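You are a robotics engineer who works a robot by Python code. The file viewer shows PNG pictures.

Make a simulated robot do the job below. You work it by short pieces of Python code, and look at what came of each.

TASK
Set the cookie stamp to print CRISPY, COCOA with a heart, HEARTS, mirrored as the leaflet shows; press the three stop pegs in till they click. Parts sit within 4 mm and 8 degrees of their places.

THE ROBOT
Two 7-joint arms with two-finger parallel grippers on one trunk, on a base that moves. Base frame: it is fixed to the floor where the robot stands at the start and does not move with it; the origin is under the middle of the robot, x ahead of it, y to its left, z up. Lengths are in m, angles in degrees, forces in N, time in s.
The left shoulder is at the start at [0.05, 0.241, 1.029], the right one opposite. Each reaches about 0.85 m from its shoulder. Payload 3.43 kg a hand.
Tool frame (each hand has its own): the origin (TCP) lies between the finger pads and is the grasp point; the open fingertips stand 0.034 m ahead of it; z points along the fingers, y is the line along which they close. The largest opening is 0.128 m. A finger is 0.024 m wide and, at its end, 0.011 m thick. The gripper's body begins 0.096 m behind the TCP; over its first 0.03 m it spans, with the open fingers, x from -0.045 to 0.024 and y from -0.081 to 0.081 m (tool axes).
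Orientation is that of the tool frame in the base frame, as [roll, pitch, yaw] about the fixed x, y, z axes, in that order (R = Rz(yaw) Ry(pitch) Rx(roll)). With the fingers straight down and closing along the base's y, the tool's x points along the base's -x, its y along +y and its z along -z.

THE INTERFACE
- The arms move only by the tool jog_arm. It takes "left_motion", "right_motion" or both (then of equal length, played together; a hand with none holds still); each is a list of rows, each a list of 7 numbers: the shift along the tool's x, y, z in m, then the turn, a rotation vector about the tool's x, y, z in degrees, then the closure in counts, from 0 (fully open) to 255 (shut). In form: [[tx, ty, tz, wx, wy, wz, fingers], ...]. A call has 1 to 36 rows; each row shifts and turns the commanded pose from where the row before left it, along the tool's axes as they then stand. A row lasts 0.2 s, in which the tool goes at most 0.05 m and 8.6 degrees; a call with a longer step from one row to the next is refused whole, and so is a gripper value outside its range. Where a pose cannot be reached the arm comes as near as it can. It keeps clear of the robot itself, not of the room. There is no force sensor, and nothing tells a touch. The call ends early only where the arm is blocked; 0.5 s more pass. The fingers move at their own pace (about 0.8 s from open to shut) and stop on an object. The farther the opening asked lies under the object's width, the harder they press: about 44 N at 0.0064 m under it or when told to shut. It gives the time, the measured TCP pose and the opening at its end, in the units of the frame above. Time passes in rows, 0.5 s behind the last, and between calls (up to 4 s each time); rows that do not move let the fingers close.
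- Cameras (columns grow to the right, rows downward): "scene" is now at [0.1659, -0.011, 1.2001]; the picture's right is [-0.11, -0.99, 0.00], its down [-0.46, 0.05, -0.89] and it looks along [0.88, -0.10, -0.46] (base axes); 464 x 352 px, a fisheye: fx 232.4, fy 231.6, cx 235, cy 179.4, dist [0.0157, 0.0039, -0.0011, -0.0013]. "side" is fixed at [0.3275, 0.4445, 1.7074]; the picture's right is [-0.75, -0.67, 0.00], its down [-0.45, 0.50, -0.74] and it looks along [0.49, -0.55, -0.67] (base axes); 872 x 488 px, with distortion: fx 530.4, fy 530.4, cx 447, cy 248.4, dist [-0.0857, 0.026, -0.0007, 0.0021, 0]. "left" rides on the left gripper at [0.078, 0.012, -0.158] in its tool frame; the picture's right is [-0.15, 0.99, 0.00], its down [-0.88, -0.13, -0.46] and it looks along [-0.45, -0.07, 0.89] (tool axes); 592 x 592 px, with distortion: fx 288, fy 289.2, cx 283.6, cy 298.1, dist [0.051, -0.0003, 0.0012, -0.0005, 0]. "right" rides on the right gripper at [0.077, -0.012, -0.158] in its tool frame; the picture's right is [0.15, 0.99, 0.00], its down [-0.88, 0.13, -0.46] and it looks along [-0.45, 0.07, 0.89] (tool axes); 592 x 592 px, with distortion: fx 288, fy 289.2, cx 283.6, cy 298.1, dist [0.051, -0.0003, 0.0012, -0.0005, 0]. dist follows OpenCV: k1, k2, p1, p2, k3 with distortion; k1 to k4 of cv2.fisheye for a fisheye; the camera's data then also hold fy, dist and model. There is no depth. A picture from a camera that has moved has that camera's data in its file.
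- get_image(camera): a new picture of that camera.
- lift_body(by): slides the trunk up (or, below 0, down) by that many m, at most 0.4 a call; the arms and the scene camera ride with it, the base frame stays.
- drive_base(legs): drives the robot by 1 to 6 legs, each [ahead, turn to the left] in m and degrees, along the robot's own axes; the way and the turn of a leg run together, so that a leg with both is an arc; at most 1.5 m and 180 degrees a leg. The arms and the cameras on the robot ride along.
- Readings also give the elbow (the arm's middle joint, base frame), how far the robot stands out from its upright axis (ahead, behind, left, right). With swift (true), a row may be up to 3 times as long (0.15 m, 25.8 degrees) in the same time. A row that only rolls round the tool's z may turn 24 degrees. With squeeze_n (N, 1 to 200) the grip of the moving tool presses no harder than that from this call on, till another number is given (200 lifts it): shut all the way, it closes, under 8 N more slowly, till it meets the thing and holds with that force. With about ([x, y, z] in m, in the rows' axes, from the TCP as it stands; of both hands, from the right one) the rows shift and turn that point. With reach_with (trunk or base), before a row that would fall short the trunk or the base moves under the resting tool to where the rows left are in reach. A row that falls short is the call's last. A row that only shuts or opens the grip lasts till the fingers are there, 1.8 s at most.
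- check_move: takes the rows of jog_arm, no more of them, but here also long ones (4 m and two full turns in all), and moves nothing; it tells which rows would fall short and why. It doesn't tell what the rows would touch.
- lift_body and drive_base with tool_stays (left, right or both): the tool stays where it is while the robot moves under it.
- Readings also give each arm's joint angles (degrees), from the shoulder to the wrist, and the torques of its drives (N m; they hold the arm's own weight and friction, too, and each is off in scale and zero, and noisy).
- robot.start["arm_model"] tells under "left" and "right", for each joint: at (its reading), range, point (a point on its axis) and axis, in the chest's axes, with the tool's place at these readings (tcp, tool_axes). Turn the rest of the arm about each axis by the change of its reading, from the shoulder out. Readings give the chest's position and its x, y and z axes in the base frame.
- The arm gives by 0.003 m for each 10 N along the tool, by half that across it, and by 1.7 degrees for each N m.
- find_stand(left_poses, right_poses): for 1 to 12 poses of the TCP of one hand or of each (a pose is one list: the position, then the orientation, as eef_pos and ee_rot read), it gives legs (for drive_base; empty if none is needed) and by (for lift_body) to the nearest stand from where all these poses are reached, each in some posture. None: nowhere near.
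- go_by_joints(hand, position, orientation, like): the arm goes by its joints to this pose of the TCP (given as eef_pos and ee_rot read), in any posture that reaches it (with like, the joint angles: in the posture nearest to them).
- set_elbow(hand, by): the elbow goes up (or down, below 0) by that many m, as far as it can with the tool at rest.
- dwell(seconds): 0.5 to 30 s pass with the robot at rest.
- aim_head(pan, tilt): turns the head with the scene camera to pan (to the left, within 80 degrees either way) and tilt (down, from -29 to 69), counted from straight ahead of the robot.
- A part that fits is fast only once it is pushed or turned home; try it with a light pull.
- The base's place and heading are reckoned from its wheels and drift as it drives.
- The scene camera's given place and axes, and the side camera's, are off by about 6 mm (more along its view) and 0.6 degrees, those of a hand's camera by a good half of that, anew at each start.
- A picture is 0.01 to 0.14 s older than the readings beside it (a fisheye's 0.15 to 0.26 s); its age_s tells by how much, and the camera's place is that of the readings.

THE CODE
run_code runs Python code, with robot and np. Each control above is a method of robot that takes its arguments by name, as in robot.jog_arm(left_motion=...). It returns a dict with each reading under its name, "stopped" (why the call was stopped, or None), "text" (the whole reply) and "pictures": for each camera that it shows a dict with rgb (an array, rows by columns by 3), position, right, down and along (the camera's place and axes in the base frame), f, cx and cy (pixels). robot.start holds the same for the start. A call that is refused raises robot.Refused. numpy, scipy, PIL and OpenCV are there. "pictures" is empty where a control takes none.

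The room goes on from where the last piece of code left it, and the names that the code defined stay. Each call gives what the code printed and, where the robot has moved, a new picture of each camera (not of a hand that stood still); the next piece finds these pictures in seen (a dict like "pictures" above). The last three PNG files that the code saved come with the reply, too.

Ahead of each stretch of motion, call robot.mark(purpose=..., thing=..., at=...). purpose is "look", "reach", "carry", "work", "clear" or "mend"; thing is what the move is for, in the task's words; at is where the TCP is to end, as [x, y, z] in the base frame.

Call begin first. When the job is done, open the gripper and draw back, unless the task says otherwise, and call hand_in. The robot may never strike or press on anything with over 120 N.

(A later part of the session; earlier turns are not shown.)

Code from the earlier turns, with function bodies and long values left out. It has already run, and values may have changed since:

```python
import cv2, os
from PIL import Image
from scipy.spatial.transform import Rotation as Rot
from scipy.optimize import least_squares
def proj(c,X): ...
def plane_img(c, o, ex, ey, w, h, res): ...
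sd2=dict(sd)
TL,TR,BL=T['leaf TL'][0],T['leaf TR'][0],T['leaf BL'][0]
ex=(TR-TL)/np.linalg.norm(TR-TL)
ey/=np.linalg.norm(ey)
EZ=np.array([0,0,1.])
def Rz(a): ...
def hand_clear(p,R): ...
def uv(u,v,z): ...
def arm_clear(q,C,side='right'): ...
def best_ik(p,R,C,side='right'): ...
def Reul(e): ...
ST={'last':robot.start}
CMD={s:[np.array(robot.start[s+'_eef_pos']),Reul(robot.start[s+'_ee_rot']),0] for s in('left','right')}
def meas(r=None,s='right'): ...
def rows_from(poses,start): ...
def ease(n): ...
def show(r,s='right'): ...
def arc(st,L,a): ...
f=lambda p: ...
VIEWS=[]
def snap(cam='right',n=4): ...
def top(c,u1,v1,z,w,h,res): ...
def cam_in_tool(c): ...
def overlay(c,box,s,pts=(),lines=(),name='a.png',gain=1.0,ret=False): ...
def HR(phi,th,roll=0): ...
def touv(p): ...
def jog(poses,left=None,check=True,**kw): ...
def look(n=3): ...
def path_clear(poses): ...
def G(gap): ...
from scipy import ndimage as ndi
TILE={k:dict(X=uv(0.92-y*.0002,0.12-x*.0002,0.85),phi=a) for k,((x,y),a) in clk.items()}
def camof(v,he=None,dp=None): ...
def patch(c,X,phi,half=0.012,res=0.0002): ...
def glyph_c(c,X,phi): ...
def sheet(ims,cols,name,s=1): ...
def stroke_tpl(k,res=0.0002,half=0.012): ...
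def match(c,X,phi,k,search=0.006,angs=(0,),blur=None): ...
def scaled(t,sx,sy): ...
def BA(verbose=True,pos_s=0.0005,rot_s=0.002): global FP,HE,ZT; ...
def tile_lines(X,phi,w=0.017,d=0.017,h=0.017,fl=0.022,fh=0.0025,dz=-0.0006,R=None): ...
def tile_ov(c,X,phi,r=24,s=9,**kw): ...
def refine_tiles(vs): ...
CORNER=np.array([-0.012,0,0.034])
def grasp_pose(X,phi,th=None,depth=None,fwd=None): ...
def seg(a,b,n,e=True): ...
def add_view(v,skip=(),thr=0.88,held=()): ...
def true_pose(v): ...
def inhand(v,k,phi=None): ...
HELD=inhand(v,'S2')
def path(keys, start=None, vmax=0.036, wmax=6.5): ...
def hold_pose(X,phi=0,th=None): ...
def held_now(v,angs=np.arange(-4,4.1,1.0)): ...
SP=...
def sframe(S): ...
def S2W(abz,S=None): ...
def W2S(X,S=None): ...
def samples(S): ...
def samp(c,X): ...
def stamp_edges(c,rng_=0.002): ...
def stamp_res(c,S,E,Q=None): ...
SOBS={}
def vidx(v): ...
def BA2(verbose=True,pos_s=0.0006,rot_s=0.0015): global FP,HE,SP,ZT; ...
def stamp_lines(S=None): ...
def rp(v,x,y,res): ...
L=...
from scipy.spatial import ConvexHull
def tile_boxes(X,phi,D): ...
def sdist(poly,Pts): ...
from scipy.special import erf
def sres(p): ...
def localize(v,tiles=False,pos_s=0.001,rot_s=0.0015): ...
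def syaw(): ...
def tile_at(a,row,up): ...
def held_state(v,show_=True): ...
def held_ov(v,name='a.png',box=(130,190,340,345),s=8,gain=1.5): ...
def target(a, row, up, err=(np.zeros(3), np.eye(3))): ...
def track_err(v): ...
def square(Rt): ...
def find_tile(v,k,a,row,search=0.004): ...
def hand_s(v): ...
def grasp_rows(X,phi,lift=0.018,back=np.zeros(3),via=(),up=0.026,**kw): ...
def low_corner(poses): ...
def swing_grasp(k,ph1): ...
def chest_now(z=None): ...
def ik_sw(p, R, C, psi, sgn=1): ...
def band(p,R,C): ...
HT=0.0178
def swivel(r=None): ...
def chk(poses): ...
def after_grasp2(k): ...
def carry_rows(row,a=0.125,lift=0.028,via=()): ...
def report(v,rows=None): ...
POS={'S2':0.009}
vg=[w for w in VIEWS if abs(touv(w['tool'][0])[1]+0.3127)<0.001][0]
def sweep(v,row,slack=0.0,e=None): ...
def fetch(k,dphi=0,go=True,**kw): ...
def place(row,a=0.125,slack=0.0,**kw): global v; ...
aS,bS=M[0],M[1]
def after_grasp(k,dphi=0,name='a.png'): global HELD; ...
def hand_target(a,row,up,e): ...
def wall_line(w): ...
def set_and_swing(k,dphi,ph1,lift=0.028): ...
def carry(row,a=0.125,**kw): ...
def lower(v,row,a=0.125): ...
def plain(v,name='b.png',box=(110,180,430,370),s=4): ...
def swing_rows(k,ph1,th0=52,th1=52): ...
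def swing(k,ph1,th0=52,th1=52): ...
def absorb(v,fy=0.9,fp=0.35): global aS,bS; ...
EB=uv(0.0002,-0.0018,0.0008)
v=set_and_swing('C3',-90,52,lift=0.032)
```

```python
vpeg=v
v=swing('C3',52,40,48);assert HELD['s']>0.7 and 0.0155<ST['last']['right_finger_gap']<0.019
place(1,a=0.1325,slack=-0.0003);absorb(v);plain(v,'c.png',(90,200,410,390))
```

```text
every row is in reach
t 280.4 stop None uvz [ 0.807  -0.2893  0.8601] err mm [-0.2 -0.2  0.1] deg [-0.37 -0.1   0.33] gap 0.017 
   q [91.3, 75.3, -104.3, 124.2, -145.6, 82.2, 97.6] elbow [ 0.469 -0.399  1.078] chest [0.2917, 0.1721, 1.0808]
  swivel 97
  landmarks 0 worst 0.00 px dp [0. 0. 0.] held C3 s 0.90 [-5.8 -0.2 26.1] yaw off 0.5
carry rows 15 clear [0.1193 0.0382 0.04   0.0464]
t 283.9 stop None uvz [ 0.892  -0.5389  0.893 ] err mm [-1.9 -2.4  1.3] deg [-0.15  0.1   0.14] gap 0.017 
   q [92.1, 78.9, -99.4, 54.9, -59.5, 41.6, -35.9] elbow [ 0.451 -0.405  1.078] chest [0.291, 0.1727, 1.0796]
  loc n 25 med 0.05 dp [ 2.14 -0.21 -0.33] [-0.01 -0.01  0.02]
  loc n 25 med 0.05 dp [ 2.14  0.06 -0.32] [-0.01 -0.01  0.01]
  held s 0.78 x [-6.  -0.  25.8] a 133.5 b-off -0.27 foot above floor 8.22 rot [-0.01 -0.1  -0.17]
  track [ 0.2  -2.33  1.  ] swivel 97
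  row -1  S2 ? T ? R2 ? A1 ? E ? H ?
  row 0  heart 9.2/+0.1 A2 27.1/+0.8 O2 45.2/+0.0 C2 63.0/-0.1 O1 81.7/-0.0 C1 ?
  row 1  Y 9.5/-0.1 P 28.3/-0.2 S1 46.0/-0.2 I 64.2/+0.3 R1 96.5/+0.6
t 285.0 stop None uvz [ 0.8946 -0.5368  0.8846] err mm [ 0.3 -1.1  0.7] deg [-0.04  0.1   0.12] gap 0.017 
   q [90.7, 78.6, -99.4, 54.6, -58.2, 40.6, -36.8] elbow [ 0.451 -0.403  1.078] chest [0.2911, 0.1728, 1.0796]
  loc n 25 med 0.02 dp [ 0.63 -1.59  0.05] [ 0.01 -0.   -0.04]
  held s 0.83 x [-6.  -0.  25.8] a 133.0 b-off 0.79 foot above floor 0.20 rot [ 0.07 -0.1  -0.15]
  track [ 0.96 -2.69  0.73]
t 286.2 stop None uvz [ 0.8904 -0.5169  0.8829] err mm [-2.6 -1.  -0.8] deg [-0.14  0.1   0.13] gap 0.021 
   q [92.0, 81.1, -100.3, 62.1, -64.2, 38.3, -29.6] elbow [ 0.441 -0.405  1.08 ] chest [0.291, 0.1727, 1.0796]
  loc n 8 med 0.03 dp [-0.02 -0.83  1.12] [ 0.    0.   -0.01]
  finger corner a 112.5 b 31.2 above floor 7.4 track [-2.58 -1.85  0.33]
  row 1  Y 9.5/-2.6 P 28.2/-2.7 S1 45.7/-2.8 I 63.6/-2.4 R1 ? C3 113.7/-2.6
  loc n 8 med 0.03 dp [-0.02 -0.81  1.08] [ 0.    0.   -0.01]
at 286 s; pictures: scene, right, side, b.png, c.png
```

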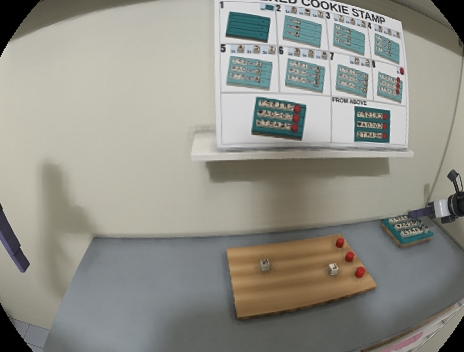

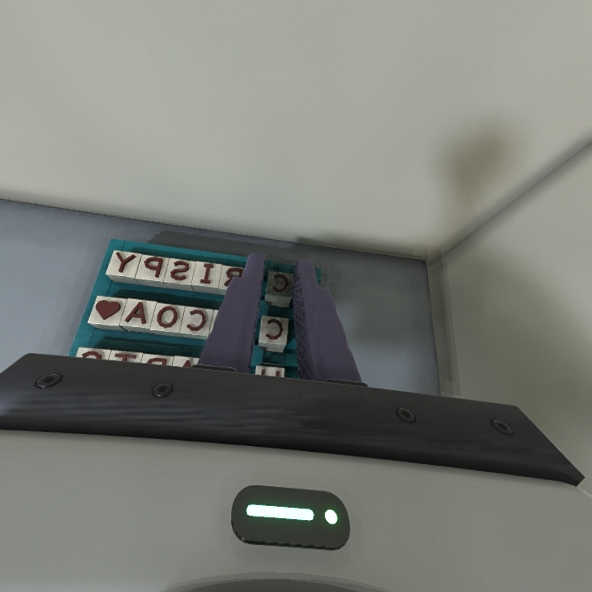

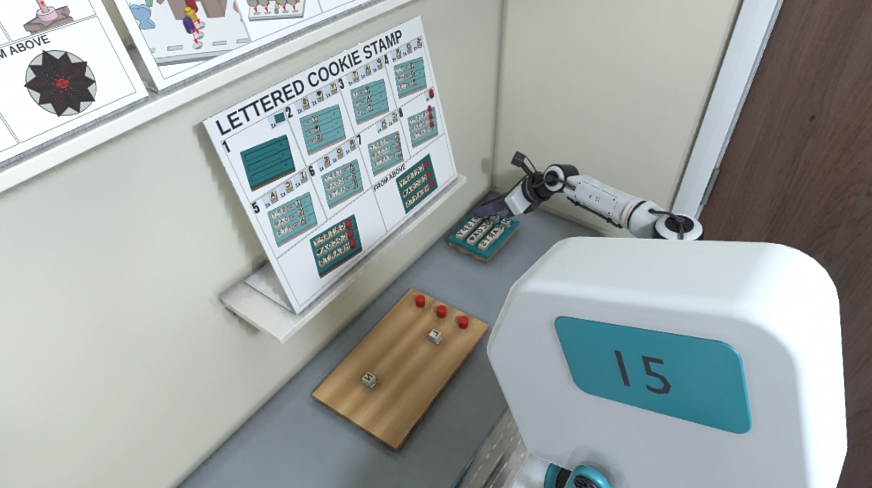

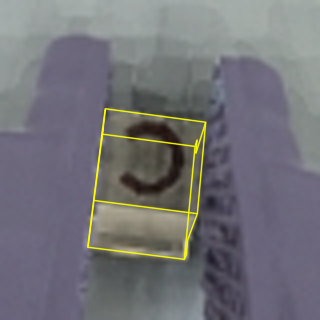

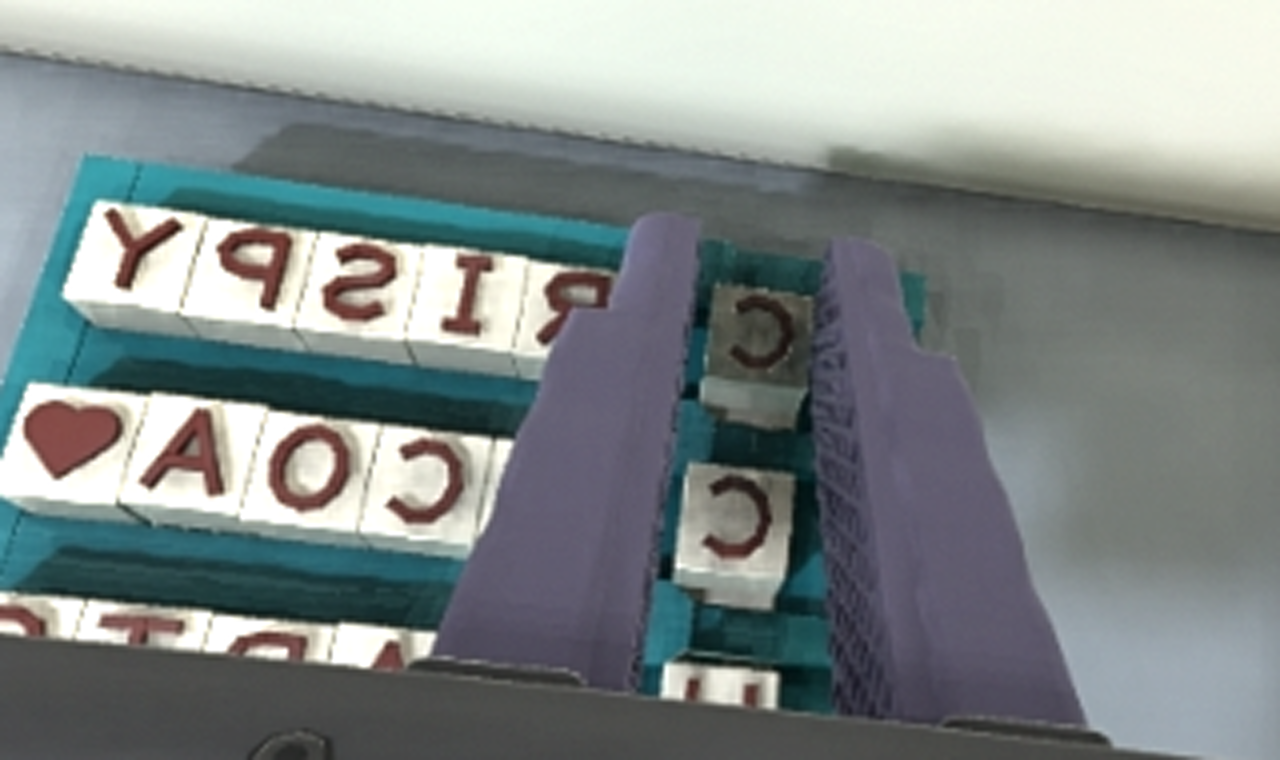

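```python
LM={'S2':(-1,9.4,0.6),'T':(-1,27.3,0.6),'R2':(-1,45.7,0.4),'A1':(-1,63.2,0.8),'heart':(0,9.2,0.1),'A2':(0,27.0,0.7),'O2':(0,45.1,0),'C2':(0,63.0,-0.1),'Y':(1,9.5,0),'P':(1,28.2,-0.2),'S1':(1,45.8,-0.2),'I':(1,63.7,0.3)}
def localize(v,pos_s=0.0015,rot_s=0.002):
    i=vidx(v);v['dp']=np.zeros(6);c=camof(v);L=[];U=[]
    for k,(row,a,b) in LM.items():
        X0=S2W([a/1000,row*SP['p']+b/1000,HT-SP['df']]);u=proj(c,X0)[0]
        if not(10<u[0]<582 and 10<u[1]<340+0.09*(u[0]-20)): continue
        s,X,_=match(c,X0,syaw(),k,0.005)
        if s>0.8: L.append(X0);U.append(proj(c,X)[0])
    L=np.array(L);U=np.array(U);Q=samples(SP);E=None
    for rg in(None,0.0018,0.0012):
        if rg: E=stamp_edges(camof(v),rg)
        def f(dp):
            c=camof(v,dp=dp);r=[dp/np.r_[[pos_s]*3,[rot_s]*3]]
            if len(L): r.append(((proj(c,L)-U)/0.4).ravel())
            if E is not None and len(E[0]): r.append(stamp_res(c,SP,E,Q)/0.0002)
            return np.concatenate(r)
        v['dp']=least_squares(f,v['dp'],loss='soft_l1',x_scale=0.001).x
    SOBS[i]=E
    print('  loc letters',len(L),'edges',len(E[0]),'med %.2f'%(1000*np.median(np.abs(stamp_res(camof(v),SP,E)))),'dp',(touv(v['dp'][:3])*1000).round(2),np.degrees(v['dp'][3:]).round(2))
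SP['u']-=0.001;localize(v);hand_s(v);report(v)
e=0.5*track_err(v)[0]+0.5*EB;p0,R0,g0=CMD['right']
def ht(a,row,up,g=255,sp=0.012):
    p,R=hand_target(a,row,up,e);return (p,R,g,sp)
keys=[(p0+0.0012*aS+0.016*EZ,R0,g0,0.010),ht(0.128,1,0.0245,g0+20,0.016),ht(0.142,1,0.022,255,0.014)]
poses=path(keys)+path([ht(0.142,1,0.0085,255,0.008),ht(0.1205,1,0.0085,255,0.006)],start=keys[-1][:3])
print(len(poses),path_clear(poses),chk(poses));print((np.array([W2S(p+e+R@CORNER) for p,R,g in poses])*1000+[0,0,6.4]).round(1),[round(g) for p,R,g in poses])
```

```text
loc letters 8 edges 21 med 0.06 dp [ 2.33 -0.94  1.43] [-0.   -0.03 -0.02]
  finger corner a 112.6 b 33.5 above floor 7.7 track [-0.23 -1.96  0.65]
  row -1  S2 ? T ? R2 ? A1 ? E ? H ?
  row 0  heart 9.2/+0.1 A2 27.1/+0.8 O2 45.2/+0.0 C2 63.1/-0.1 O1 ? C1 113.0/-0.0
  row 1  Y 9.5/-0.1 P 28.2/-0.2 S1 45.7/-0.2 I 63.7/+0.2 R1 ? C3 113.9/-0.0
12 [0.1196 0.1613 0.0311 0.0645] every row is in reach
[[112.8  33.7  12.1]
 [113.8  33.7  20.7]
 [123.1  34.   24.2]
 [135.9  34.3  23.1]
 [142.   34.3  22. ]
 [142.   34.3  18.5]
 [141.9  34.3  11.5]
 [138.9  34.3   8.5]
 [133.7  34.3   8.5]
 [128.4  34.3   8.5]
 [123.1  34.3   8.5]
 [120.5  34.3   8.5]] [213, 214, 226, 246, 255, 255, 255, 255, 255, 255, 255, 255]
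at 286 s; pictures: scene, side
```

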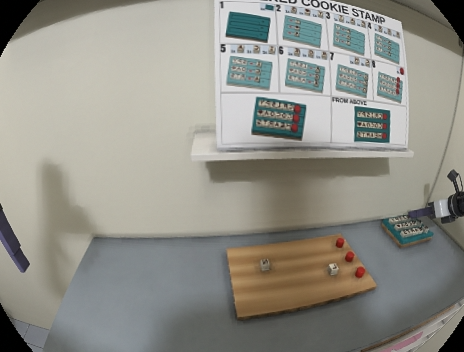

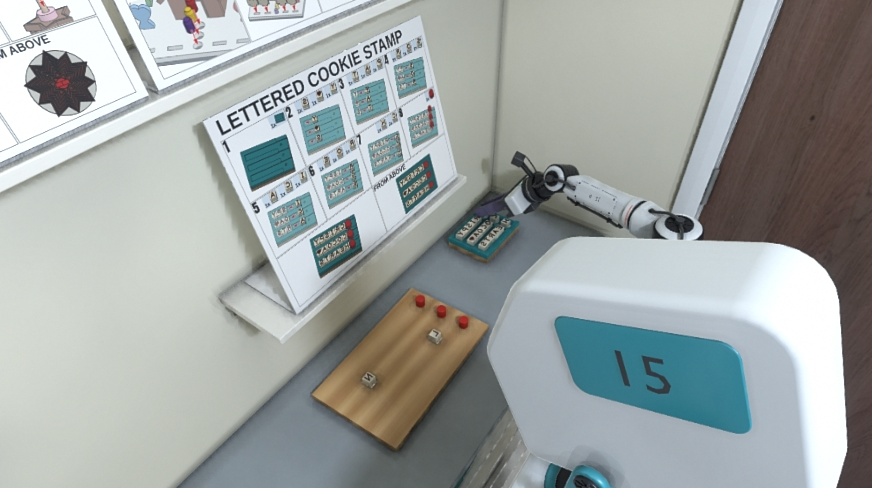

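```python
keys=[(p0+0.0012*aS+0.017*EZ,R0,g0,0.010),ht(0.126,1,0.0255,g0,0.016),ht(0.141,1,0.022,g0,0.014)]
poses=path(keys);poses+=[(poses[-1][0],R0,255)]
poses+=path([ht(0.141,1,0.0085,255,0.008),ht(0.1200,1,0.0085,255,0.007)],start=poses[-1])
robot.mark(purpose='work',thing='letter tile C, pushed home in the far channel',at=list(poses[-1][0]))
r=jog(poses);v=look();localize(v);hand_s(v)
for k in('C3',): POS[k]=0.099
report(v);plain(v,'c.png',(90,200,410,390))
```

```text
t 290.1 stop None uvz [ 0.8943 -0.5254  0.8861] err mm [ 0.7 -2.   1.7] deg [-0.14  0.1   0.13] gap 0.0001 
   q [90.3, 80.0, -98.1, 59.0, -62.3, 39.6, -32.3] elbow [ 0.445 -0.403  1.078] chest [0.291, 0.1728, 1.0796]
  loc letters 8 edges 21 med 0.05 dp [ 0.51  0.24 -0.49] [0.04 0.01 0.04]
  finger corner a 119.9 b 35.5 above floor 9.0 track [ 1.17 -1.75  1.19]
  row -1  S2 ? T ? R2 ? A1 ? E ? H ?
  row 0  heart 9.2/+0.1 A2 27.1/+0.8 O2 45.1/+0.0 C2 63.1/-0.1 O1 81.6/-0.1 C1 ?
  row 1  Y 9.4/-0.0 P 27.9/-0.3 S1 45.4/-0.2 I 63.4/+0.2 R1 81.7/+0.0 C3 99.0/+0.5
at 290 s; pictures: scene, right, side, c.png
```

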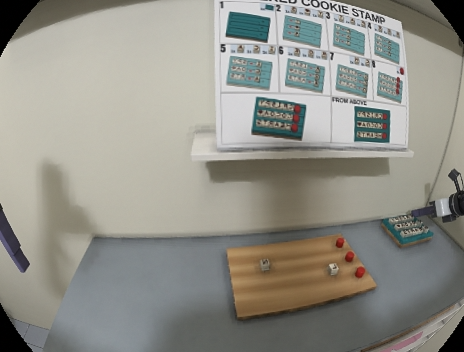

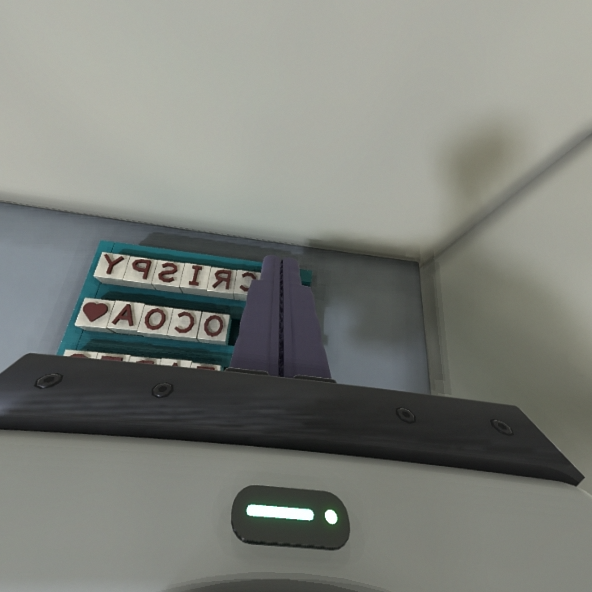

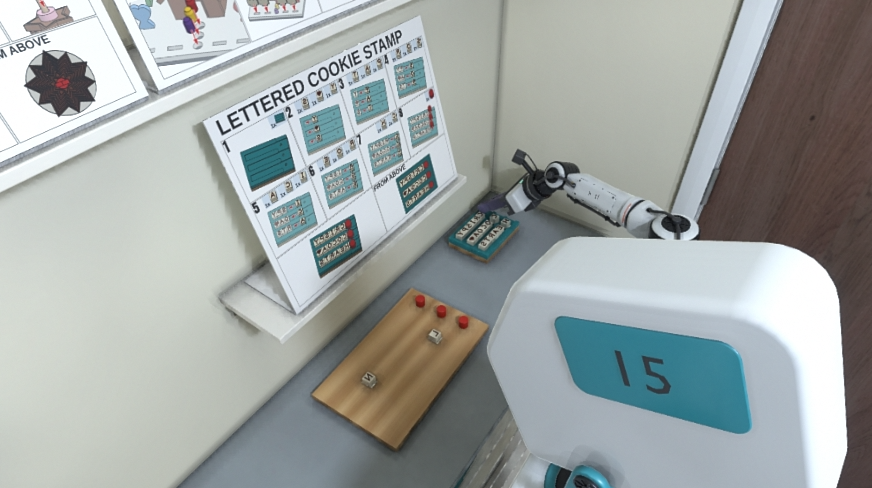

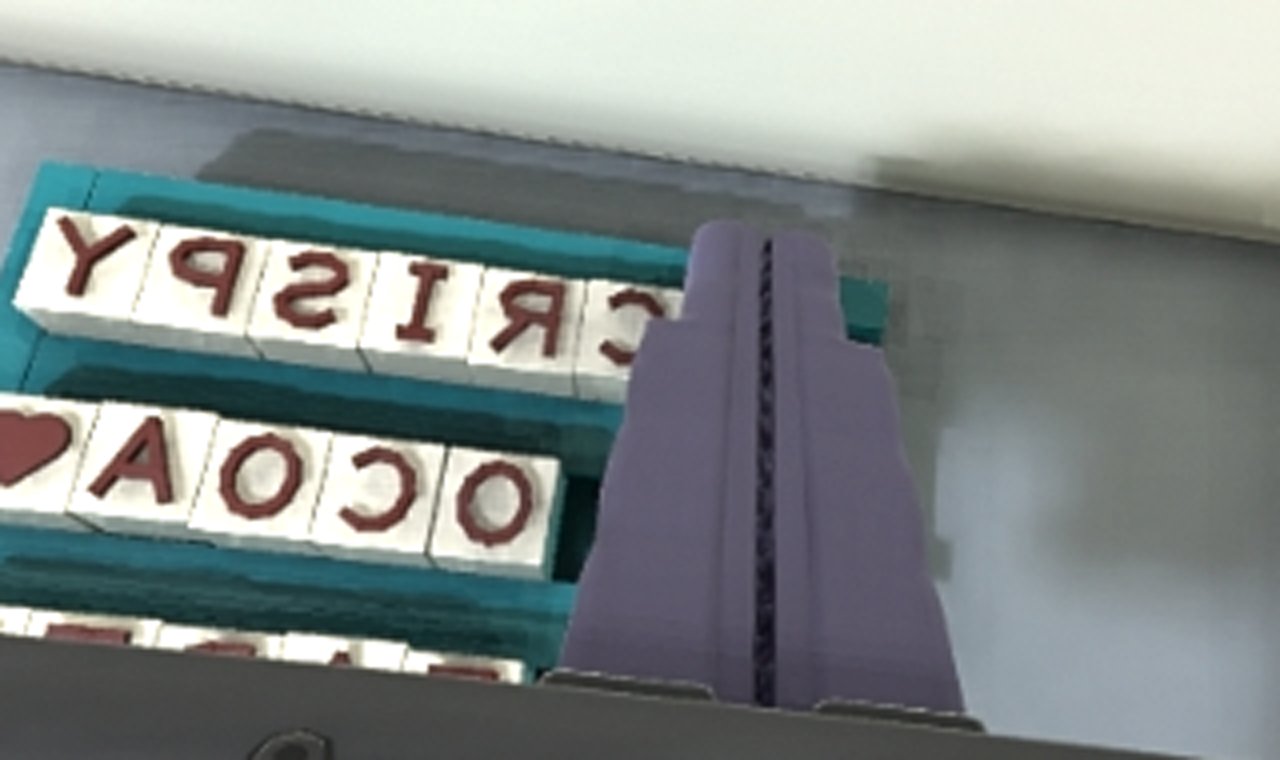

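```python
LM.update({'P':(1,27.9,-0.3),'S1':(1,45.4,-0.2),'I':(1,63.4,0.2),'R1':(1,81.7,0.0)})
e=0.5*track_err(v)[0]+0.5*EB
poses=path([ht(0.141,1,0.0085,255,0.012),ht(0.141,0,0.0085,255,0.016),ht(0.1199,0,0.0085,255,0.007)])
poses+=[poses[-1]]
poses+=path([ht(0.141,0,0.0085,255,0.012),ht(0.141,-1,0.0085,255,0.016),ht(0.1199,-1,0.0085,255,0.007)],start=poses[-1])
print((np.array([W2S(p+e+R@CORNER) for p,R,g in poses])*1000+[0,0,6.4]).round(1)[:,:2].tolist(),path_clear(poses))
robot.mark(purpose='work',thing='letter tiles C and H, pushed home in the middle and near channels',at=list(poses[-1][0]))
r=jog(poses);v=look();localize(v);hand_s(v);POS['C1']=POS['H']=0.099
report(v);plain(v,'c.png',(70,150,390,350))
```

```text
[[125.8, 34.8], [137.1, 33.9], [141.0, 23.3], [140.9, 7.9], [137.0, 1.2], [130.2, 1.2], [123.3, 1.2], [119.9, 1.2], [119.9, 1.2], [125.8, 1.2], [137.1, 0.7], [141.0, -9.7], [140.9, -25.2], [137.0, -31.9], [130.2, -31.9], [123.3, -31.9], [119.9, -31.9]] [0.1198 0.1779 0.0319 0.0642]
t 294.0 stop None uvz [ 0.8253 -0.525   0.8849] err mm [-1.5 -1.3  0.7] deg [-0.06  0.1   0.06] gap 0.0001 
   q [87.2, 93.4, -94.4, 74.4, -66.3, 38.6, -29.4] elbow [ 0.376 -0.417  1.076] chest [0.291, 0.1727, 1.0796]
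  loc letters 13 edges 46 med 0.07 dp [ 1.59 -0.44 -0.28] [ 0.01  0.04 -0.03]
  finger corner a 119.9 b -32.4 above floor 8.0 track [ 0.11 -1.71  0.47]
  row -1  S2 9.4/+0.6 T 27.4/+0.7 R2 45.8/+0.5 A1 63.2/+0.8 E 81.9/-0.2 H 99.2/+0.4
  row 0  heart 9.2/+0.1 A2 27.0/+0.6 O2 45.1/-0.0 C2 62.9/-0.2 O1 81.6/-0.2 C1 100.2/+0.2
  row 1  Y 9.4/-0.1 P 27.9/-0.4 S1 45.3/-0.3 I 63.3/+0.0 R1 81.6/-0.1 C3 99.1/+0.3
at 294 s; pictures: scene, right, side, c.png
```

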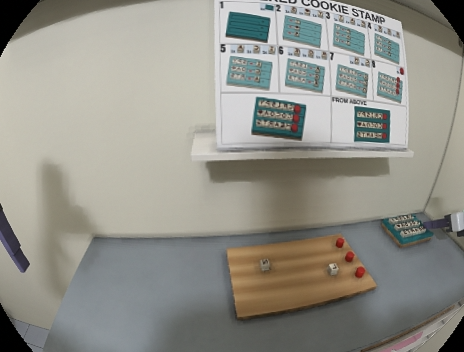

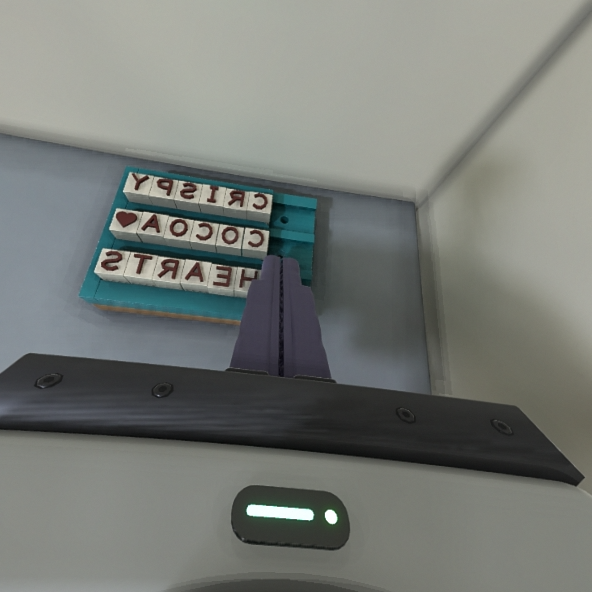

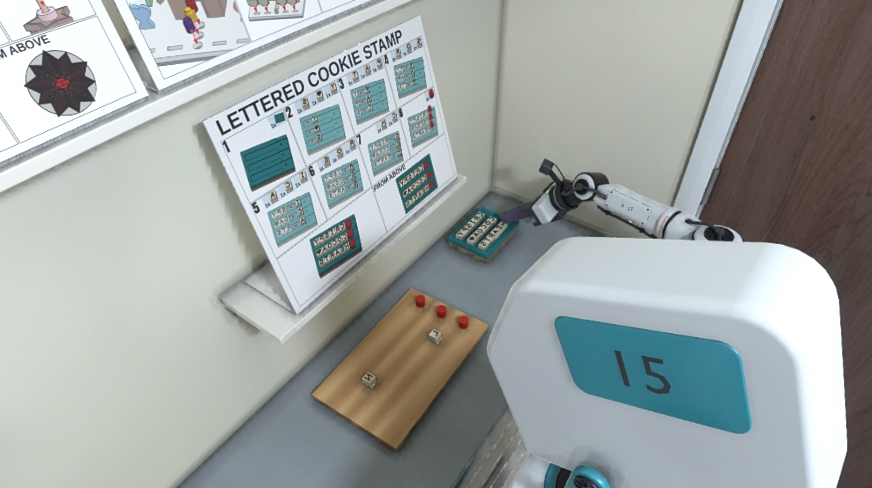

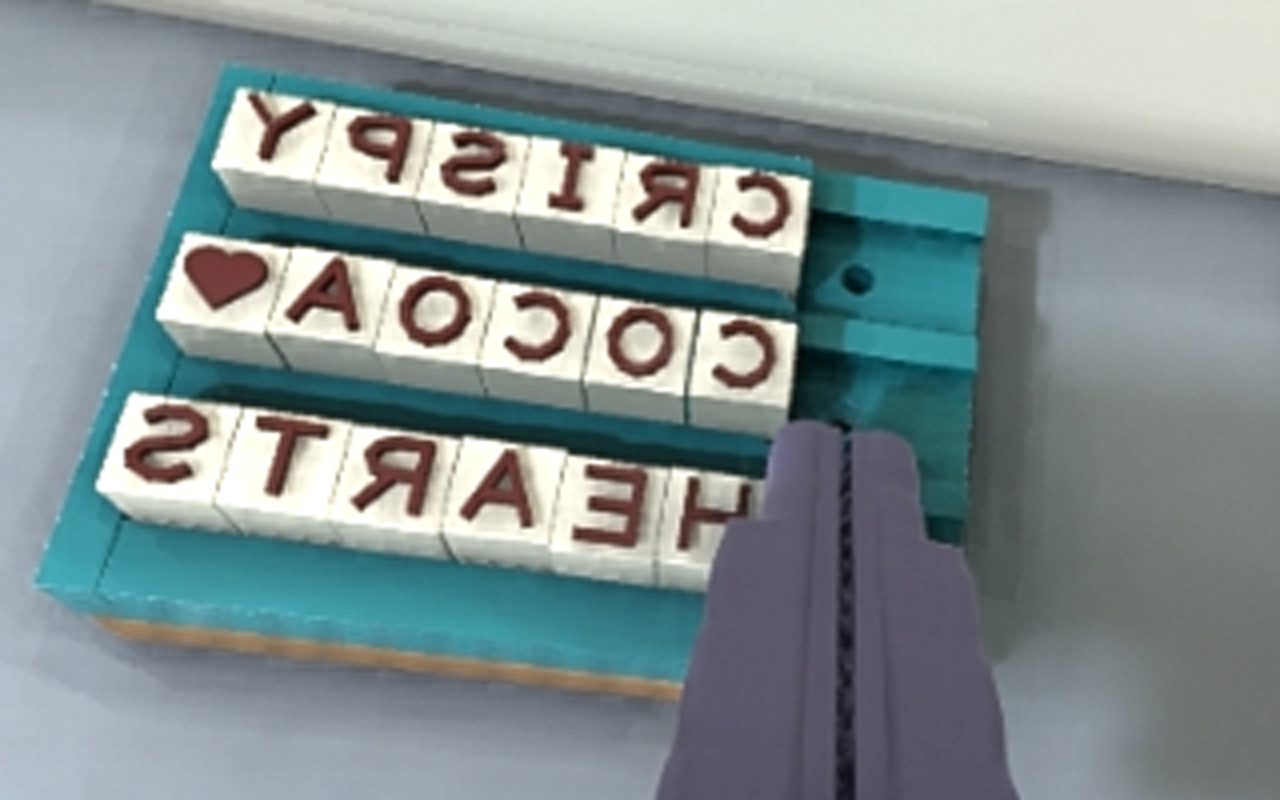

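```python
LM.update({'E':(-1,81.9,-0.2),'H':(-1,99.2,0.4),'O1':(0,81.6,-0.2),'C3':(1,99.1,0.3)})
tt=np.linspace(0,2*np.pi,32,endpoint=False);CIRC=np.c_[np.cos(tt),np.sin(tt),0*tt]
def cyl_pts(Xtop,r,h,R=np.eye(3)): return np.vstack([Xtop+r*CIRC@R.T,Xtop+(r*CIRC-h*EZ)@R.T])
def redness(im):
    im=im.astype(float);return (im[...,0]-im[...,1])/(im[...,0]+im[...,1]+10)
PEG={1:uv(0.865,-0.197,0.856),2:uv(0.811,-0.2,0.856),3:uv(0.757,-0.202,0.856)}
pv=[VIEWS[i] for i in(1,2,3,4,5)];D=[]
for w in pv:
    c=camof(w);rd=redness(c['rgb']);lab,n=ndi.label(rd>0.36)
    for j,X in PEG.items():
        u=proj(c,X-0.01*EZ)[0]
        if not(25<u[0]<567 and 25<u[1]<340): continue
        l=lab[int(u[1]),int(u[0])]
        if l==0: continue
        m=lab==l;band_=ndi.binary_dilation(m,iterations=3)&~ndi.binary_erosion(m,iterations=3);yy,xx=np.nonzero(band_)
        if (c['rgb'][yy,xx,2]>c['rgb'][yy,xx,0]).sum()>3: continue
        D.append((j,c,np.c_[xx,yy].astype(float),rd[yy,xx]))
def pres(p):
    r_,h,z,lo,hi,sg=p[:6];out=[]
    for j,c,Pt,y in D:
        X=np.r_[p[4+2*j:6+2*j],z];sd_=sdist(proj(c,cyl_pts(X,r_,h)),Pt);out.append(lo+(hi-lo)*0.5*(1-erf(sd_/sg))-y)
    return np.concatenate(out)
s=least_squares(pres,np.r_[0.01,0.02,0.856,0.15,0.6,1.3,np.concatenate([PEG[j][:2] for j in(1,2,3)])],x_scale=np.r_[[1e-3]*3,.1,.1,1,[1e-3]*6],loss='soft_l1',f_scale=0.05,max_nfev=15)
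print(len(D),s.x[:6]);PR,PH,PZ=s.x[:3]
for j in PEG: PEG[j]=np.r_[s.x[4+2*j:6+2*j],PZ];print(j,touv(PEG[j]))
def cyl_lines(X,r,h,R=np.eye(3)):
    C_=np.vstack([CIRC,CIRC[:1]]);return [X+r*C_@R.T,X+(r*C_-h*EZ)@R.T]
ims=[]
for w in(VIEWS[5],VIEWS[4],vg,vpeg):
    c=camof(w)
    for j in(1,2):
        u=proj(c,PEG[j]-0.01*EZ)[0].round().astype(int);u=np.clip(u,30,561);ims.append(overlay(c,(u[0]-30,u[1]-30,u[0]+30,u[1]+30),7,lines=cyl_lines(PEG[j],PR,PH),gain=1.3,ret=True))
sheet(ims,4,'a.png')
Image.fromarray(cv2.resize(L[500:800,1290:1720] if isinstance(L,np.ndarray) and L.ndim==3 else plane_img(sd2,TL-0.01*ex-0.01*ey,ex,ey,0.44,0.32,0.00025)[500:850,1290:1720],None,fx=2,fy=2,interpolation=cv2.INTER_CUBIC)).save('b.png')
```

```text
8 [0.0099 0.0185 0.855  0.1175 0.4869 1.2559]
1 [ 0.8662 -0.1933  0.855 ]
2 [ 0.8112 -0.1954  0.855 ]
3 [ 0.7564 -0.1972  0.855 ]
at 294 s; pictures: a.png, b.png
```

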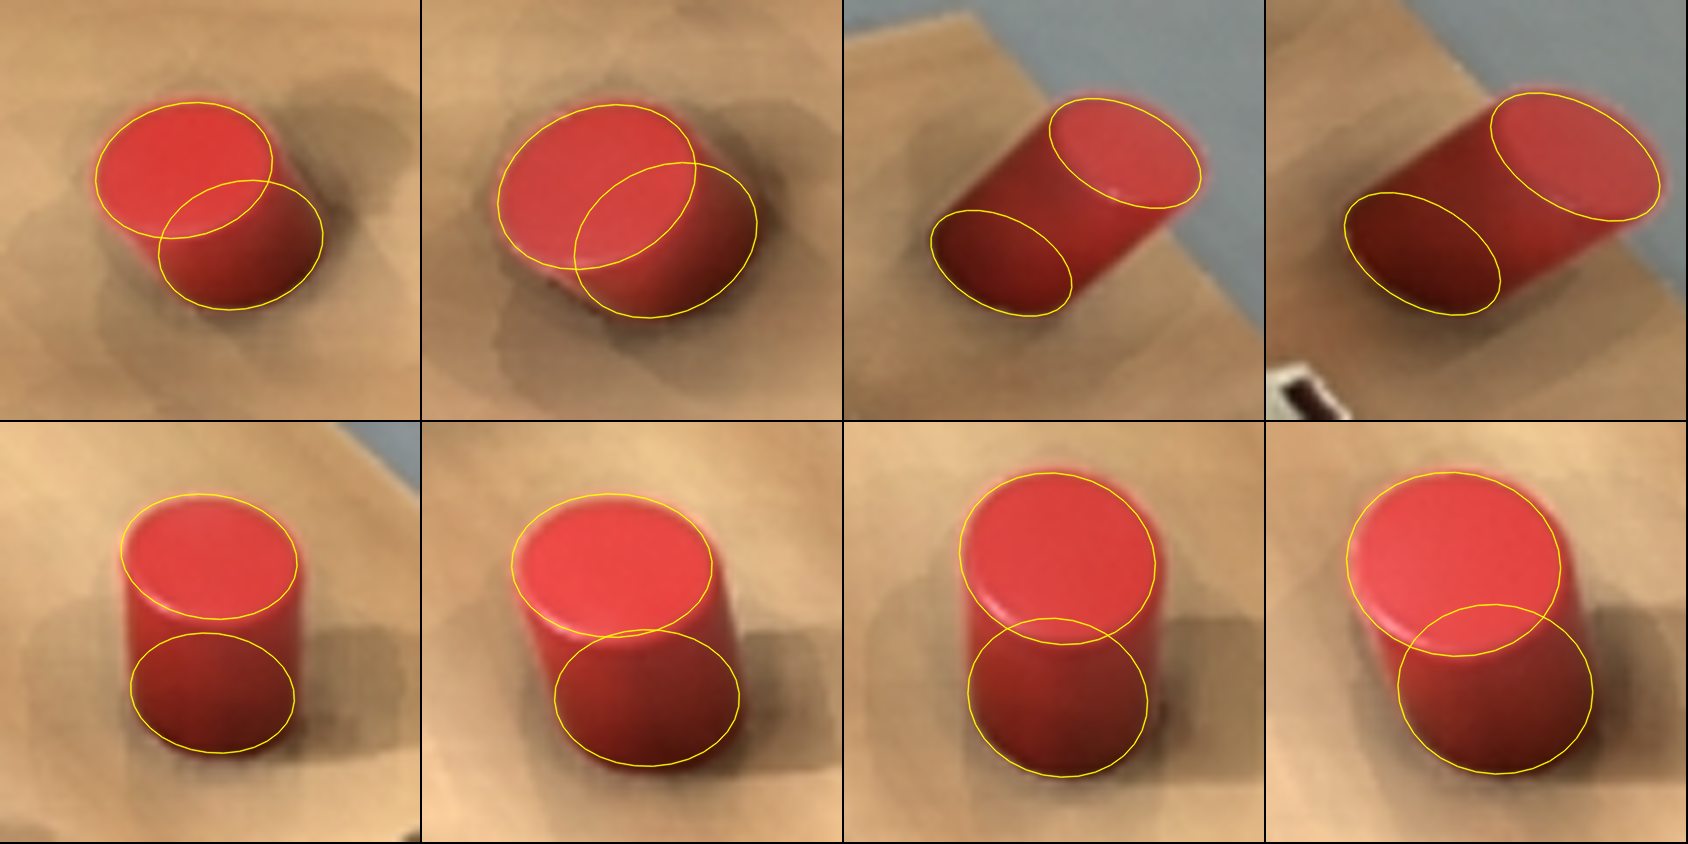

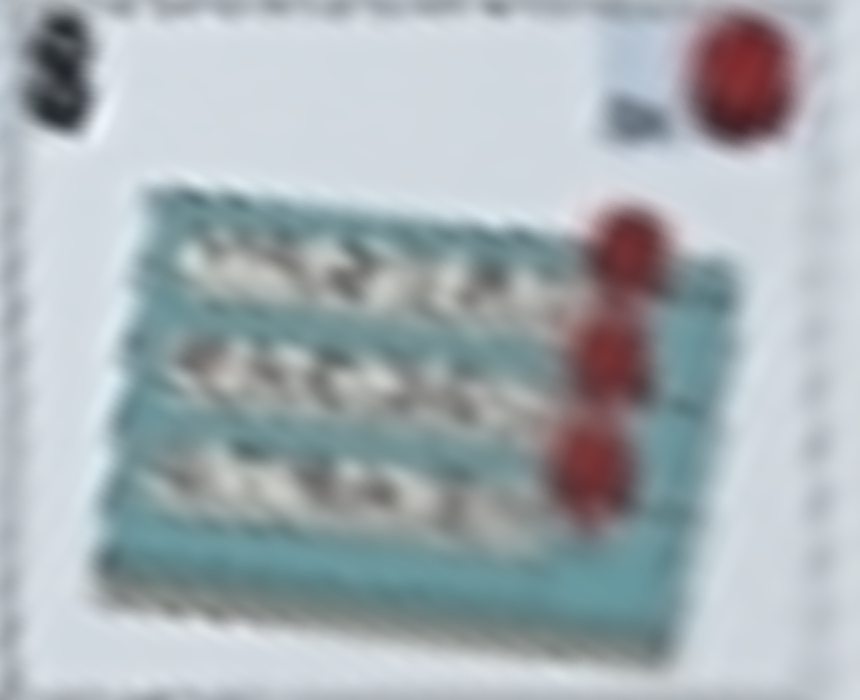

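```python
PR=0.011;PH=0.0195;PZ=0.8555
for j in PEG: PEG[j][2]=PZ
# hole places from all well-fixed views
Q=samples(SP);acc={r_:[] for r_ in(-1,0,1)}
for i in sorted(SOBS):
    w=VIEWS[i];E=SOBS[i]
    if len(E[0])<40 or i<5: continue
    # re-fix this view on its edges with the stamp's present pose
    f=lambda dp:np.r_[stamp_res(camof(w,dp=dp),SP,E,Q)/0.0002,dp/np.r_[[0.005]*3,[0.002,0.002,0.02]]]
    dp=least_squares(f,np.zeros(6),loss='soft_l1',x_scale=0.001).x;rs=stamp_res(camof(w,dp=dp),SP,E,Q);q=Q[E[0]]
    for r_ in acc:
        m=(q[:,5]==2)&(np.abs(q[:,1]-r_*SP['p'])<0.01)
        if m.sum()>=7: acc[r_].append(np.linalg.lstsq(np.c_[q[m,3:5],np.ones(m.sum())],rs[m],rcond=None)[0]*1000)
for r_ in acc: print(r_,len(acc[r_]),np.median(acc[r_],0).round(2),np.std(acc[r_],0).round(2))
def finger_pts(gap):
    P_=[]
    for s in(-1,1):
        for z in np.arange(-0.03,0.0341,0.001):
            th_=0.012 if z>0.006 else 0.020
            for y in np.linspace(0,th_,7):
                for x in((-0.012,0.012) if z<0.0335 else np.arange(-0.012,0.0121,0.001)): P_.append((x,s*(gap/2+y),z))
    return np.array(P_)
def stamp_clear(p,R,gap,pegs):
    q=W2S(p+finger_pts(gap)@R.T);q[:,2]+=SP['df'];out=[]
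    def box(lo,hi): return np.linalg.norm(np.maximum(np.maximum(np.array(lo)-q,q-np.array(hi)),0),axis=1).min()
    t_=min(min(box((0,r_*0.033-0.0094,0),(0.1083,r_*0.033+0.0094,0.0168)),box((0,r_*0.033-0.0075,0),(0.105,r_*0.033+0.0075,0.0188))) for r_ in(-1,0,1))
    l_=min(box((0,-0.056,0),(0.108,0.056,0.0064)),(q[:,2]-0.0039).min())
    pc=[np.hypot(np.maximum(np.hypot(q[:,0]-0.1205,q[:,1]-r_*0.033)-PR,0),np.maximum(q[:,2]-PH,0)).min() for r_ in pegs]
    return round(t_*1000,1),round(l_*1000,1),round(min(pc+[1])*1000,1)
def peg_pose(Xtop,phi,th,depth,fwd):
    R=HR(phi,th);return Xtop-depth*EZ+fwd*Rz(phi+6.9)[:,0]-R@CORNER,R
def hole_top(row,up=0): return S2W([SP['ah'],row*SP['p'],-SP['df']+PH+up])
for th in(25,32,40,48):
    for phi in(-50,-60,-70):
        s_=''
        for depth,fwd in((0.008,0),(0.008,0.002),(0.010,0),(0.010,0.002)):
            p,R=peg_pose(hole_top(0),phi,th,depth,fwd);s_+='  %s %s'%(stamp_clear(p,R,0.022,[-1])[::2],stamp_clear(p,R,0.026,[-1])[::2])
        p,R=peg_pose(hole_top(1),phi,th,0.009,0.001);print(th,phi,s_.replace('np.float64',''),'far room',np.minimum(hand_clear(p,R),hand_clear(p+0.025*EZ,R))[:3].round(3))
```

```text
-1 9 [ 0.05  0.06 -0.1 ] [0.08 0.07 0.04]
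0 18 [-0.01  0.04 -0.07] [0.12 0.06 0.05]
1 29 [-0.05 -0.02 -0.09] [0.05 0.06 0.04]
25 -50   ((0.8), (6.0)) ((0.8), (5.8))  ((2.6), (7.8)) ((0.9), (7.6))  ((0.0), (5.1)) ((0.0), (5.0))  ((1.8), (6.9)) ((0.9), (6.8)) far room [0.013 0.082 0.098]
25 -60   ((3.2), (2.6)) ((1.6), (2.0))  ((3.5), (4.3)) ((1.5), (3.8))  ((2.4), (1.9)) ((1.6), (1.2))  ((3.5), (3.6)) ((1.5), (2.9)) far room [0.002 0.072 0.111]
25 -70   ((3.5), (0.2)) ((1.6), (0.0))  ((4.3), (1.4)) ((3.0), (0.2))  ((3.3), (0.0)) ((1.3), (0.0))  ((3.8), (0.7)) ((2.3), (0.0)) far room [-0.008  0.065  0.111]
32 -50   ((0.2), (4.5)) ((0.2), (4.3))  ((1.8), (6.2)) ((1.0), (6.0))  ((0.0), (3.5)) ((0.0), (3.3))  ((0.7), (5.1)) ((0.7), (5.0)) far room [0.024 0.06  0.111]
32 -60   ((2.4), (1.5)) ((1.6), (0.8))  ((3.5), (3.1)) ((1.6), (2.5))  ((1.4), (0.5)) ((1.4), (0.2))  ((3.0), (2.1)) ((1.6), (1.5)) far room [0.01  0.047 0.126]
32 -70   ((3.3), (0.0)) ((1.4), (0.0))  ((3.8), (0.5)) ((2.3), (0.0))  ((3.2), (0.0)) ((1.4), (0.0))  ((3.4), (0.0)) ((1.5), (0.0)) far room [-0.002  0.037  0.136]
40 -50   ((0.0), (2.8)) ((0.0), (2.6))  ((0.8), (4.3)) ((0.8), (4.1))  ((0.0), (1.5)) ((0.0), (1.3))  ((0.0), (3.0)) ((0.0), (2.9)) far room [0.035 0.039 0.124]
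40 -60   ((1.4), (0.4)) ((1.4), (0.0))  ((2.8), (1.6)) ((1.5), (1.0))  ((0.4), (0.0)) ((0.4), (0.0))  ((1.6), (0.5)) ((1.5), (0.0)) far room [0.019 0.02  0.141]
40 -70   ((3.0), (0.0)) ((1.4), (0.0))  ((3.4), (0.0)) ((1.6), (0.0))  ((1.7), (0.0)) ((1.4), (0.0))  ((3.2), (0.0)) ((1.4), (0.0)) far room [0.004 0.008 0.157]
48 -50   ((0.0), (1.0)) ((0.0), (0.8))  ((0.1), (2.4)) ((0.1), (2.2))  ((0.0), (0.0)) ((0.0), (0.0))  ((0.0), (0.8)) ((0.0), (0.7)) far room [0.046 0.032 0.137]
48 -60   ((0.6), (0.0)) ((0.6), (0.0))  ((1.6), (0.0)) ((1.5), (0.0))  ((0.0), (0.0)) ((0.0), (0.0))  ((0.4), (0.0)) ((0.4), (0.0)) far room [0.027 0.006 0.155]
48 -70   ((1.6), (0.0)) ((1.4), (0.0))  ((2.9), (0.0)) ((1.4), (0.0))  ((0.1), (0.0)) ((0.1), (0.0))  ((1.5), (0.0)) ((1.4), (0.0)) far room [ 0.01  -0.008  0.172]
at 294 s; pictures: none, as the robot has not moved
```

```python
e=0.5*track_err(v)[0]+0.5*EB
poses=path([ht(0.127,-1,0.0085,255,0.008),ht(0.127,0,0.0085,255,0.016),ht(0.1194,0,0.0085,255,0.004)])
robot.mark(purpose='work',thing='letter tile C, pushed home in the middle channel',at=list(poses[-1][0]))
r=jog(poses);v=look();localize(v);hand_s(v);report(v)
GP=G(0.033)
def peg_rows(j,phi,th,depth,fwd,lift=0.020,back=np.zeros(3)):
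    p0,R0,g0=CMD['right'];pg,Rg=peg_pose(PEG[j]-uv(0.0008,-0.0010,0.0007),phi,th,depth,fwd)
    keys=([(p0+back+lift*EZ,R0,g0,0.012)] if lift else [])+[(pg+0.024*EZ,Rg,GP),(pg+0.009*EZ,Rg,GP,0.010),(pg,Rg,GP,0.006)]
    return path(keys),pg
poses,pg=peg_rows(1,-10,49,0.008,0.0015,back=0.002*aS);print(len(poses),path_clear(poses),chk(poses))
```

```text
t 295.5 stop None uvz [ 0.8596 -0.5248  0.885 ] err mm [-0.8 -1.7  0.5] deg [-0.14  0.1   0.13] gap 0.0 
   q [86.7, 87.0, -93.6, 67.5, -65.6, 39.2, -29.9] elbow [ 0.408 -0.415  1.077] chest [0.291, 0.1727, 1.0796]
  loc letters 16 edges 32 med 0.04 dp [ 1.21 -0.26  0.7 ] [ 0.03 -0.02  0.09]
  finger corner a 119.6 b 1.5 above floor 9.1 track [ 0.42 -1.94  1.19]
  row -1  S2 9.4/+0.6 T 27.3/+0.7 R2 45.7/+0.5 A1 63.2/+0.9 E 81.9/+0.0 H ?
  row 0  heart 9.2/+0.1 A2 27.0/+0.7 O2 45.1/-0.1 C2 62.9/-0.3 O1 81.1/-0.3 C1 98.8/+0.1
  row 1  Y 9.3/-0.1 P 27.9/-0.3 S1 45.4/-0.2 I 63.3/+0.3 R1 81.6/+0.0 C3 99.1/+0.3
16 [0.1529 0.0311 0.0529 0.0562] every row is in reach
at 296 s; pictures: scene, right, side
```

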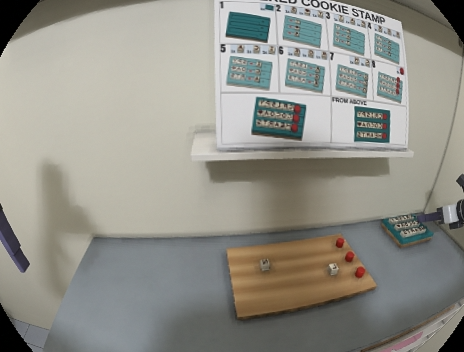

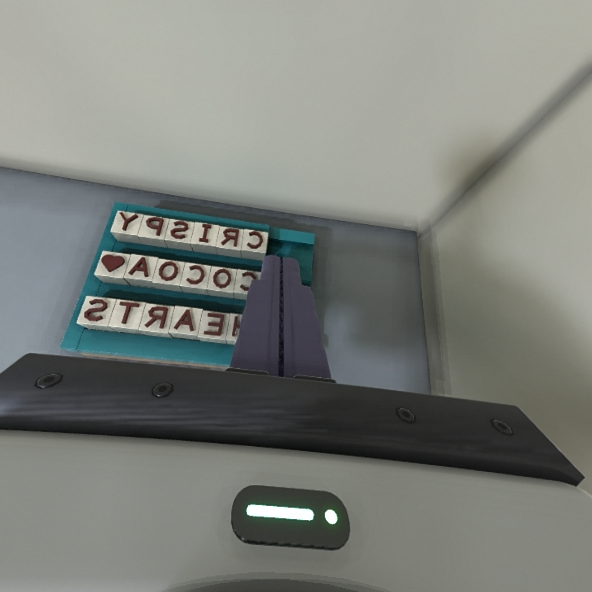

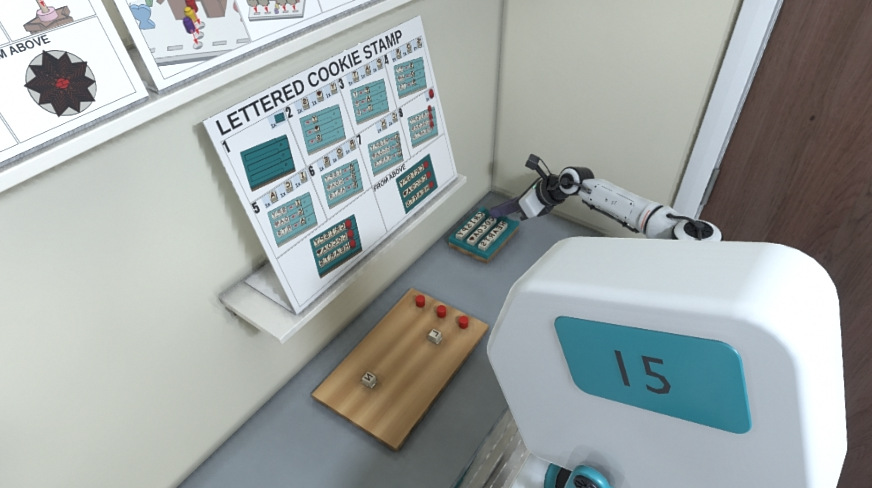

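```python
LM.update({'O1':(0,81.1,-0.3),'C1':(0,98.8,0.1)})
robot.mark(purpose='reach',thing='stop peg',at=list(pg))
r=jog(poses);v=look()
def peg_edges(c,X,R=np.eye(3),r=None,rg=2.5):
    U=proj(c,cyl_pts(X,r or PR,PH,R));H=U[ConvexHull(U).vertices];pts=[];im=c['rgb'].astype(np.float32);s=np.arange(-rg-1.5,rg+1.51,0.1);cen=H.mean(0)
    for a,b in zip(H,np.roll(H,-1,0)):
        l=np.linalg.norm(b-a);t=(b-a)/l;n=np.array([t[1],-t[0]]);n*=np.sign(n@(a-cen))
        for f in np.arange(0.5,max(1,round(l/2.5)))/max(1,round(l/2.5)):
            m=a+(b-a)*f;u=(m+s[:,None,None]*n+np.array([-0.7,0,0.7])[None,:,None]*t).astype(np.float32)
            pr=cv2.remap(im,u[...,0],u[...,1],cv2.INTER_CUBIC).mean(1);o_=pr[-6:].mean(0);i_=pr[:6].mean(0)
            if i_[0]<1.7*i_[1] or o_[0]>1.65*o_[1]: continue
            if o_[2]>1.08*o_[1] and o_[2]>1.08*o_[0] and o_[0]>0.9*o_[1]: continue   # a finger
            g=ndi.gaussian_filter1d(pr[:,1],4,order=1);k=15+np.argmax(g[15:-15])
            if g[k]<0.4 or k in(15,len(s)-16): continue
            pts.append(m+n*s[k])
    return np.array(pts)
def peg_fit(c,X,R=np.eye(3),free_r=False,tilt_axis=None):
    p=np.zeros(4)
    def mk(p): return X+np.r_[p[:2],0],(Rot.from_rotvec(tilt_axis*p[3]).as_matrix()@R if tilt_axis is not None else R),PR+p[2]
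    for rg in(3,1.5):
        X_,R_,r_=mk(p);E=peg_edges(c,X_,R_,r_,rg)
        def f(p):
            X_,R_,r_=mk(p);return np.r_[sdist(proj(c,cyl_pts(X_,r_,PH,R_)),E)/0.2,p[:2]/0.003,p[2]/(0.002 if free_r else 1e-5),p[3]/0.1]
        s=least_squares(f,p,loss='soft_l1',x_scale=[1e-3,1e-3,1e-3,0.02]);p=s.x
    X_,R_,r_=mk(p);return dict(X=X_,R=R_,r=r_,tilt=np.degrees(p[3]),E=E,rms=np.sqrt(np.mean(sdist(proj(c,cyl_pts(X_,r_,PH,R_)),E)**2)))
def peg_ov(c,F,extra=(),box=(235,240,325,330),s=8,gain=1.5):
    im=overlay(c,box,s,lines=cyl_lines(F['X'],F['r'],PH,F['R'])+list(extra),gain=gain,ret=True)
    for u in F['E']: cv2.circle(im,(int((u[0]-box[0]+.5)*s),int((u[1]-box[1]+.5)*s)),2,(0,0,255),-1)
    return im
def board_fix(v,skip=()):
    # fix the view on what still stands on the board
    v['tool']=(0.35*v['tool'][0]+0.65*(CMD['right'][0]+uv(0.0008,-0.001,0.0007)),v['tool'][1]);v['dp']=np.zeros(6);c=camof(v);L=[];U=[];E=[]
    for k in('L','N'):
        u=proj(c,TILE[k]['X'])[0]
        if 15<u[0]<577 and 15<u[1]<335+0.09*u[0]:
            s,X,a=match(c,TILE[k]['X'],TILE[k]['phi'],k,0.003)
            if s>0.75: L.append(TILE[k]['X']);U.append(proj(c,X)[0])
    if L:
        f=lambda dp:np.r_[((proj(camof(v,dp=dp),np.array(L))-np.array(U))/0.2).ravel(),dp/np.r_[[0.0008]*3,[0.0015]*3]]
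        v['dp']=least_squares(f,np.zeros(6),loss='soft_l1',x_scale=0.001).x
    print('  board landmarks',len(L),(touv(v['dp'][:3])*1000).round(2))
board_fix(v);c=camof(v);F=peg_fit(c,PEG[1],free_r=True);p,R=true_pose(v)
print('r',F['r'],'rms',F['rms'],len(F['E']),'in tool',(R.T@(F['X']-p)*1000).round(2),'moved',touv(F['X']-PEG[1])*1000,'corner rel',touv(p+R@CORNER-F['X'])*1000)
Image.fromarray(peg_ov(c,F)).save('a.png')
```

```text
t 299.0 stop None uvz [ 0.8491 -0.1908  0.8785] err mm [-0.2 -1.3  0.3] deg [-0.5 -0.3 -0. ] gap 0.0324 
   q [83.5, 71.9, -92.6, 124.7, -144.4, 67.2, 77.3] elbow [ 0.487 -0.39   1.069] chest [0.2918, 0.1719, 1.0818]
  board landmarks 0 [0. 0. 0.]
r 0.009933242187518515 rms 0.504531208465062 35 in tool [-6.93 -1.09 27.3 ] moved [-0.5562  0.7822  0.    ] corner rel [ 1.4539 -1.422  -8.2187]
at 299 s; pictures: scene, right, side, a.png
```

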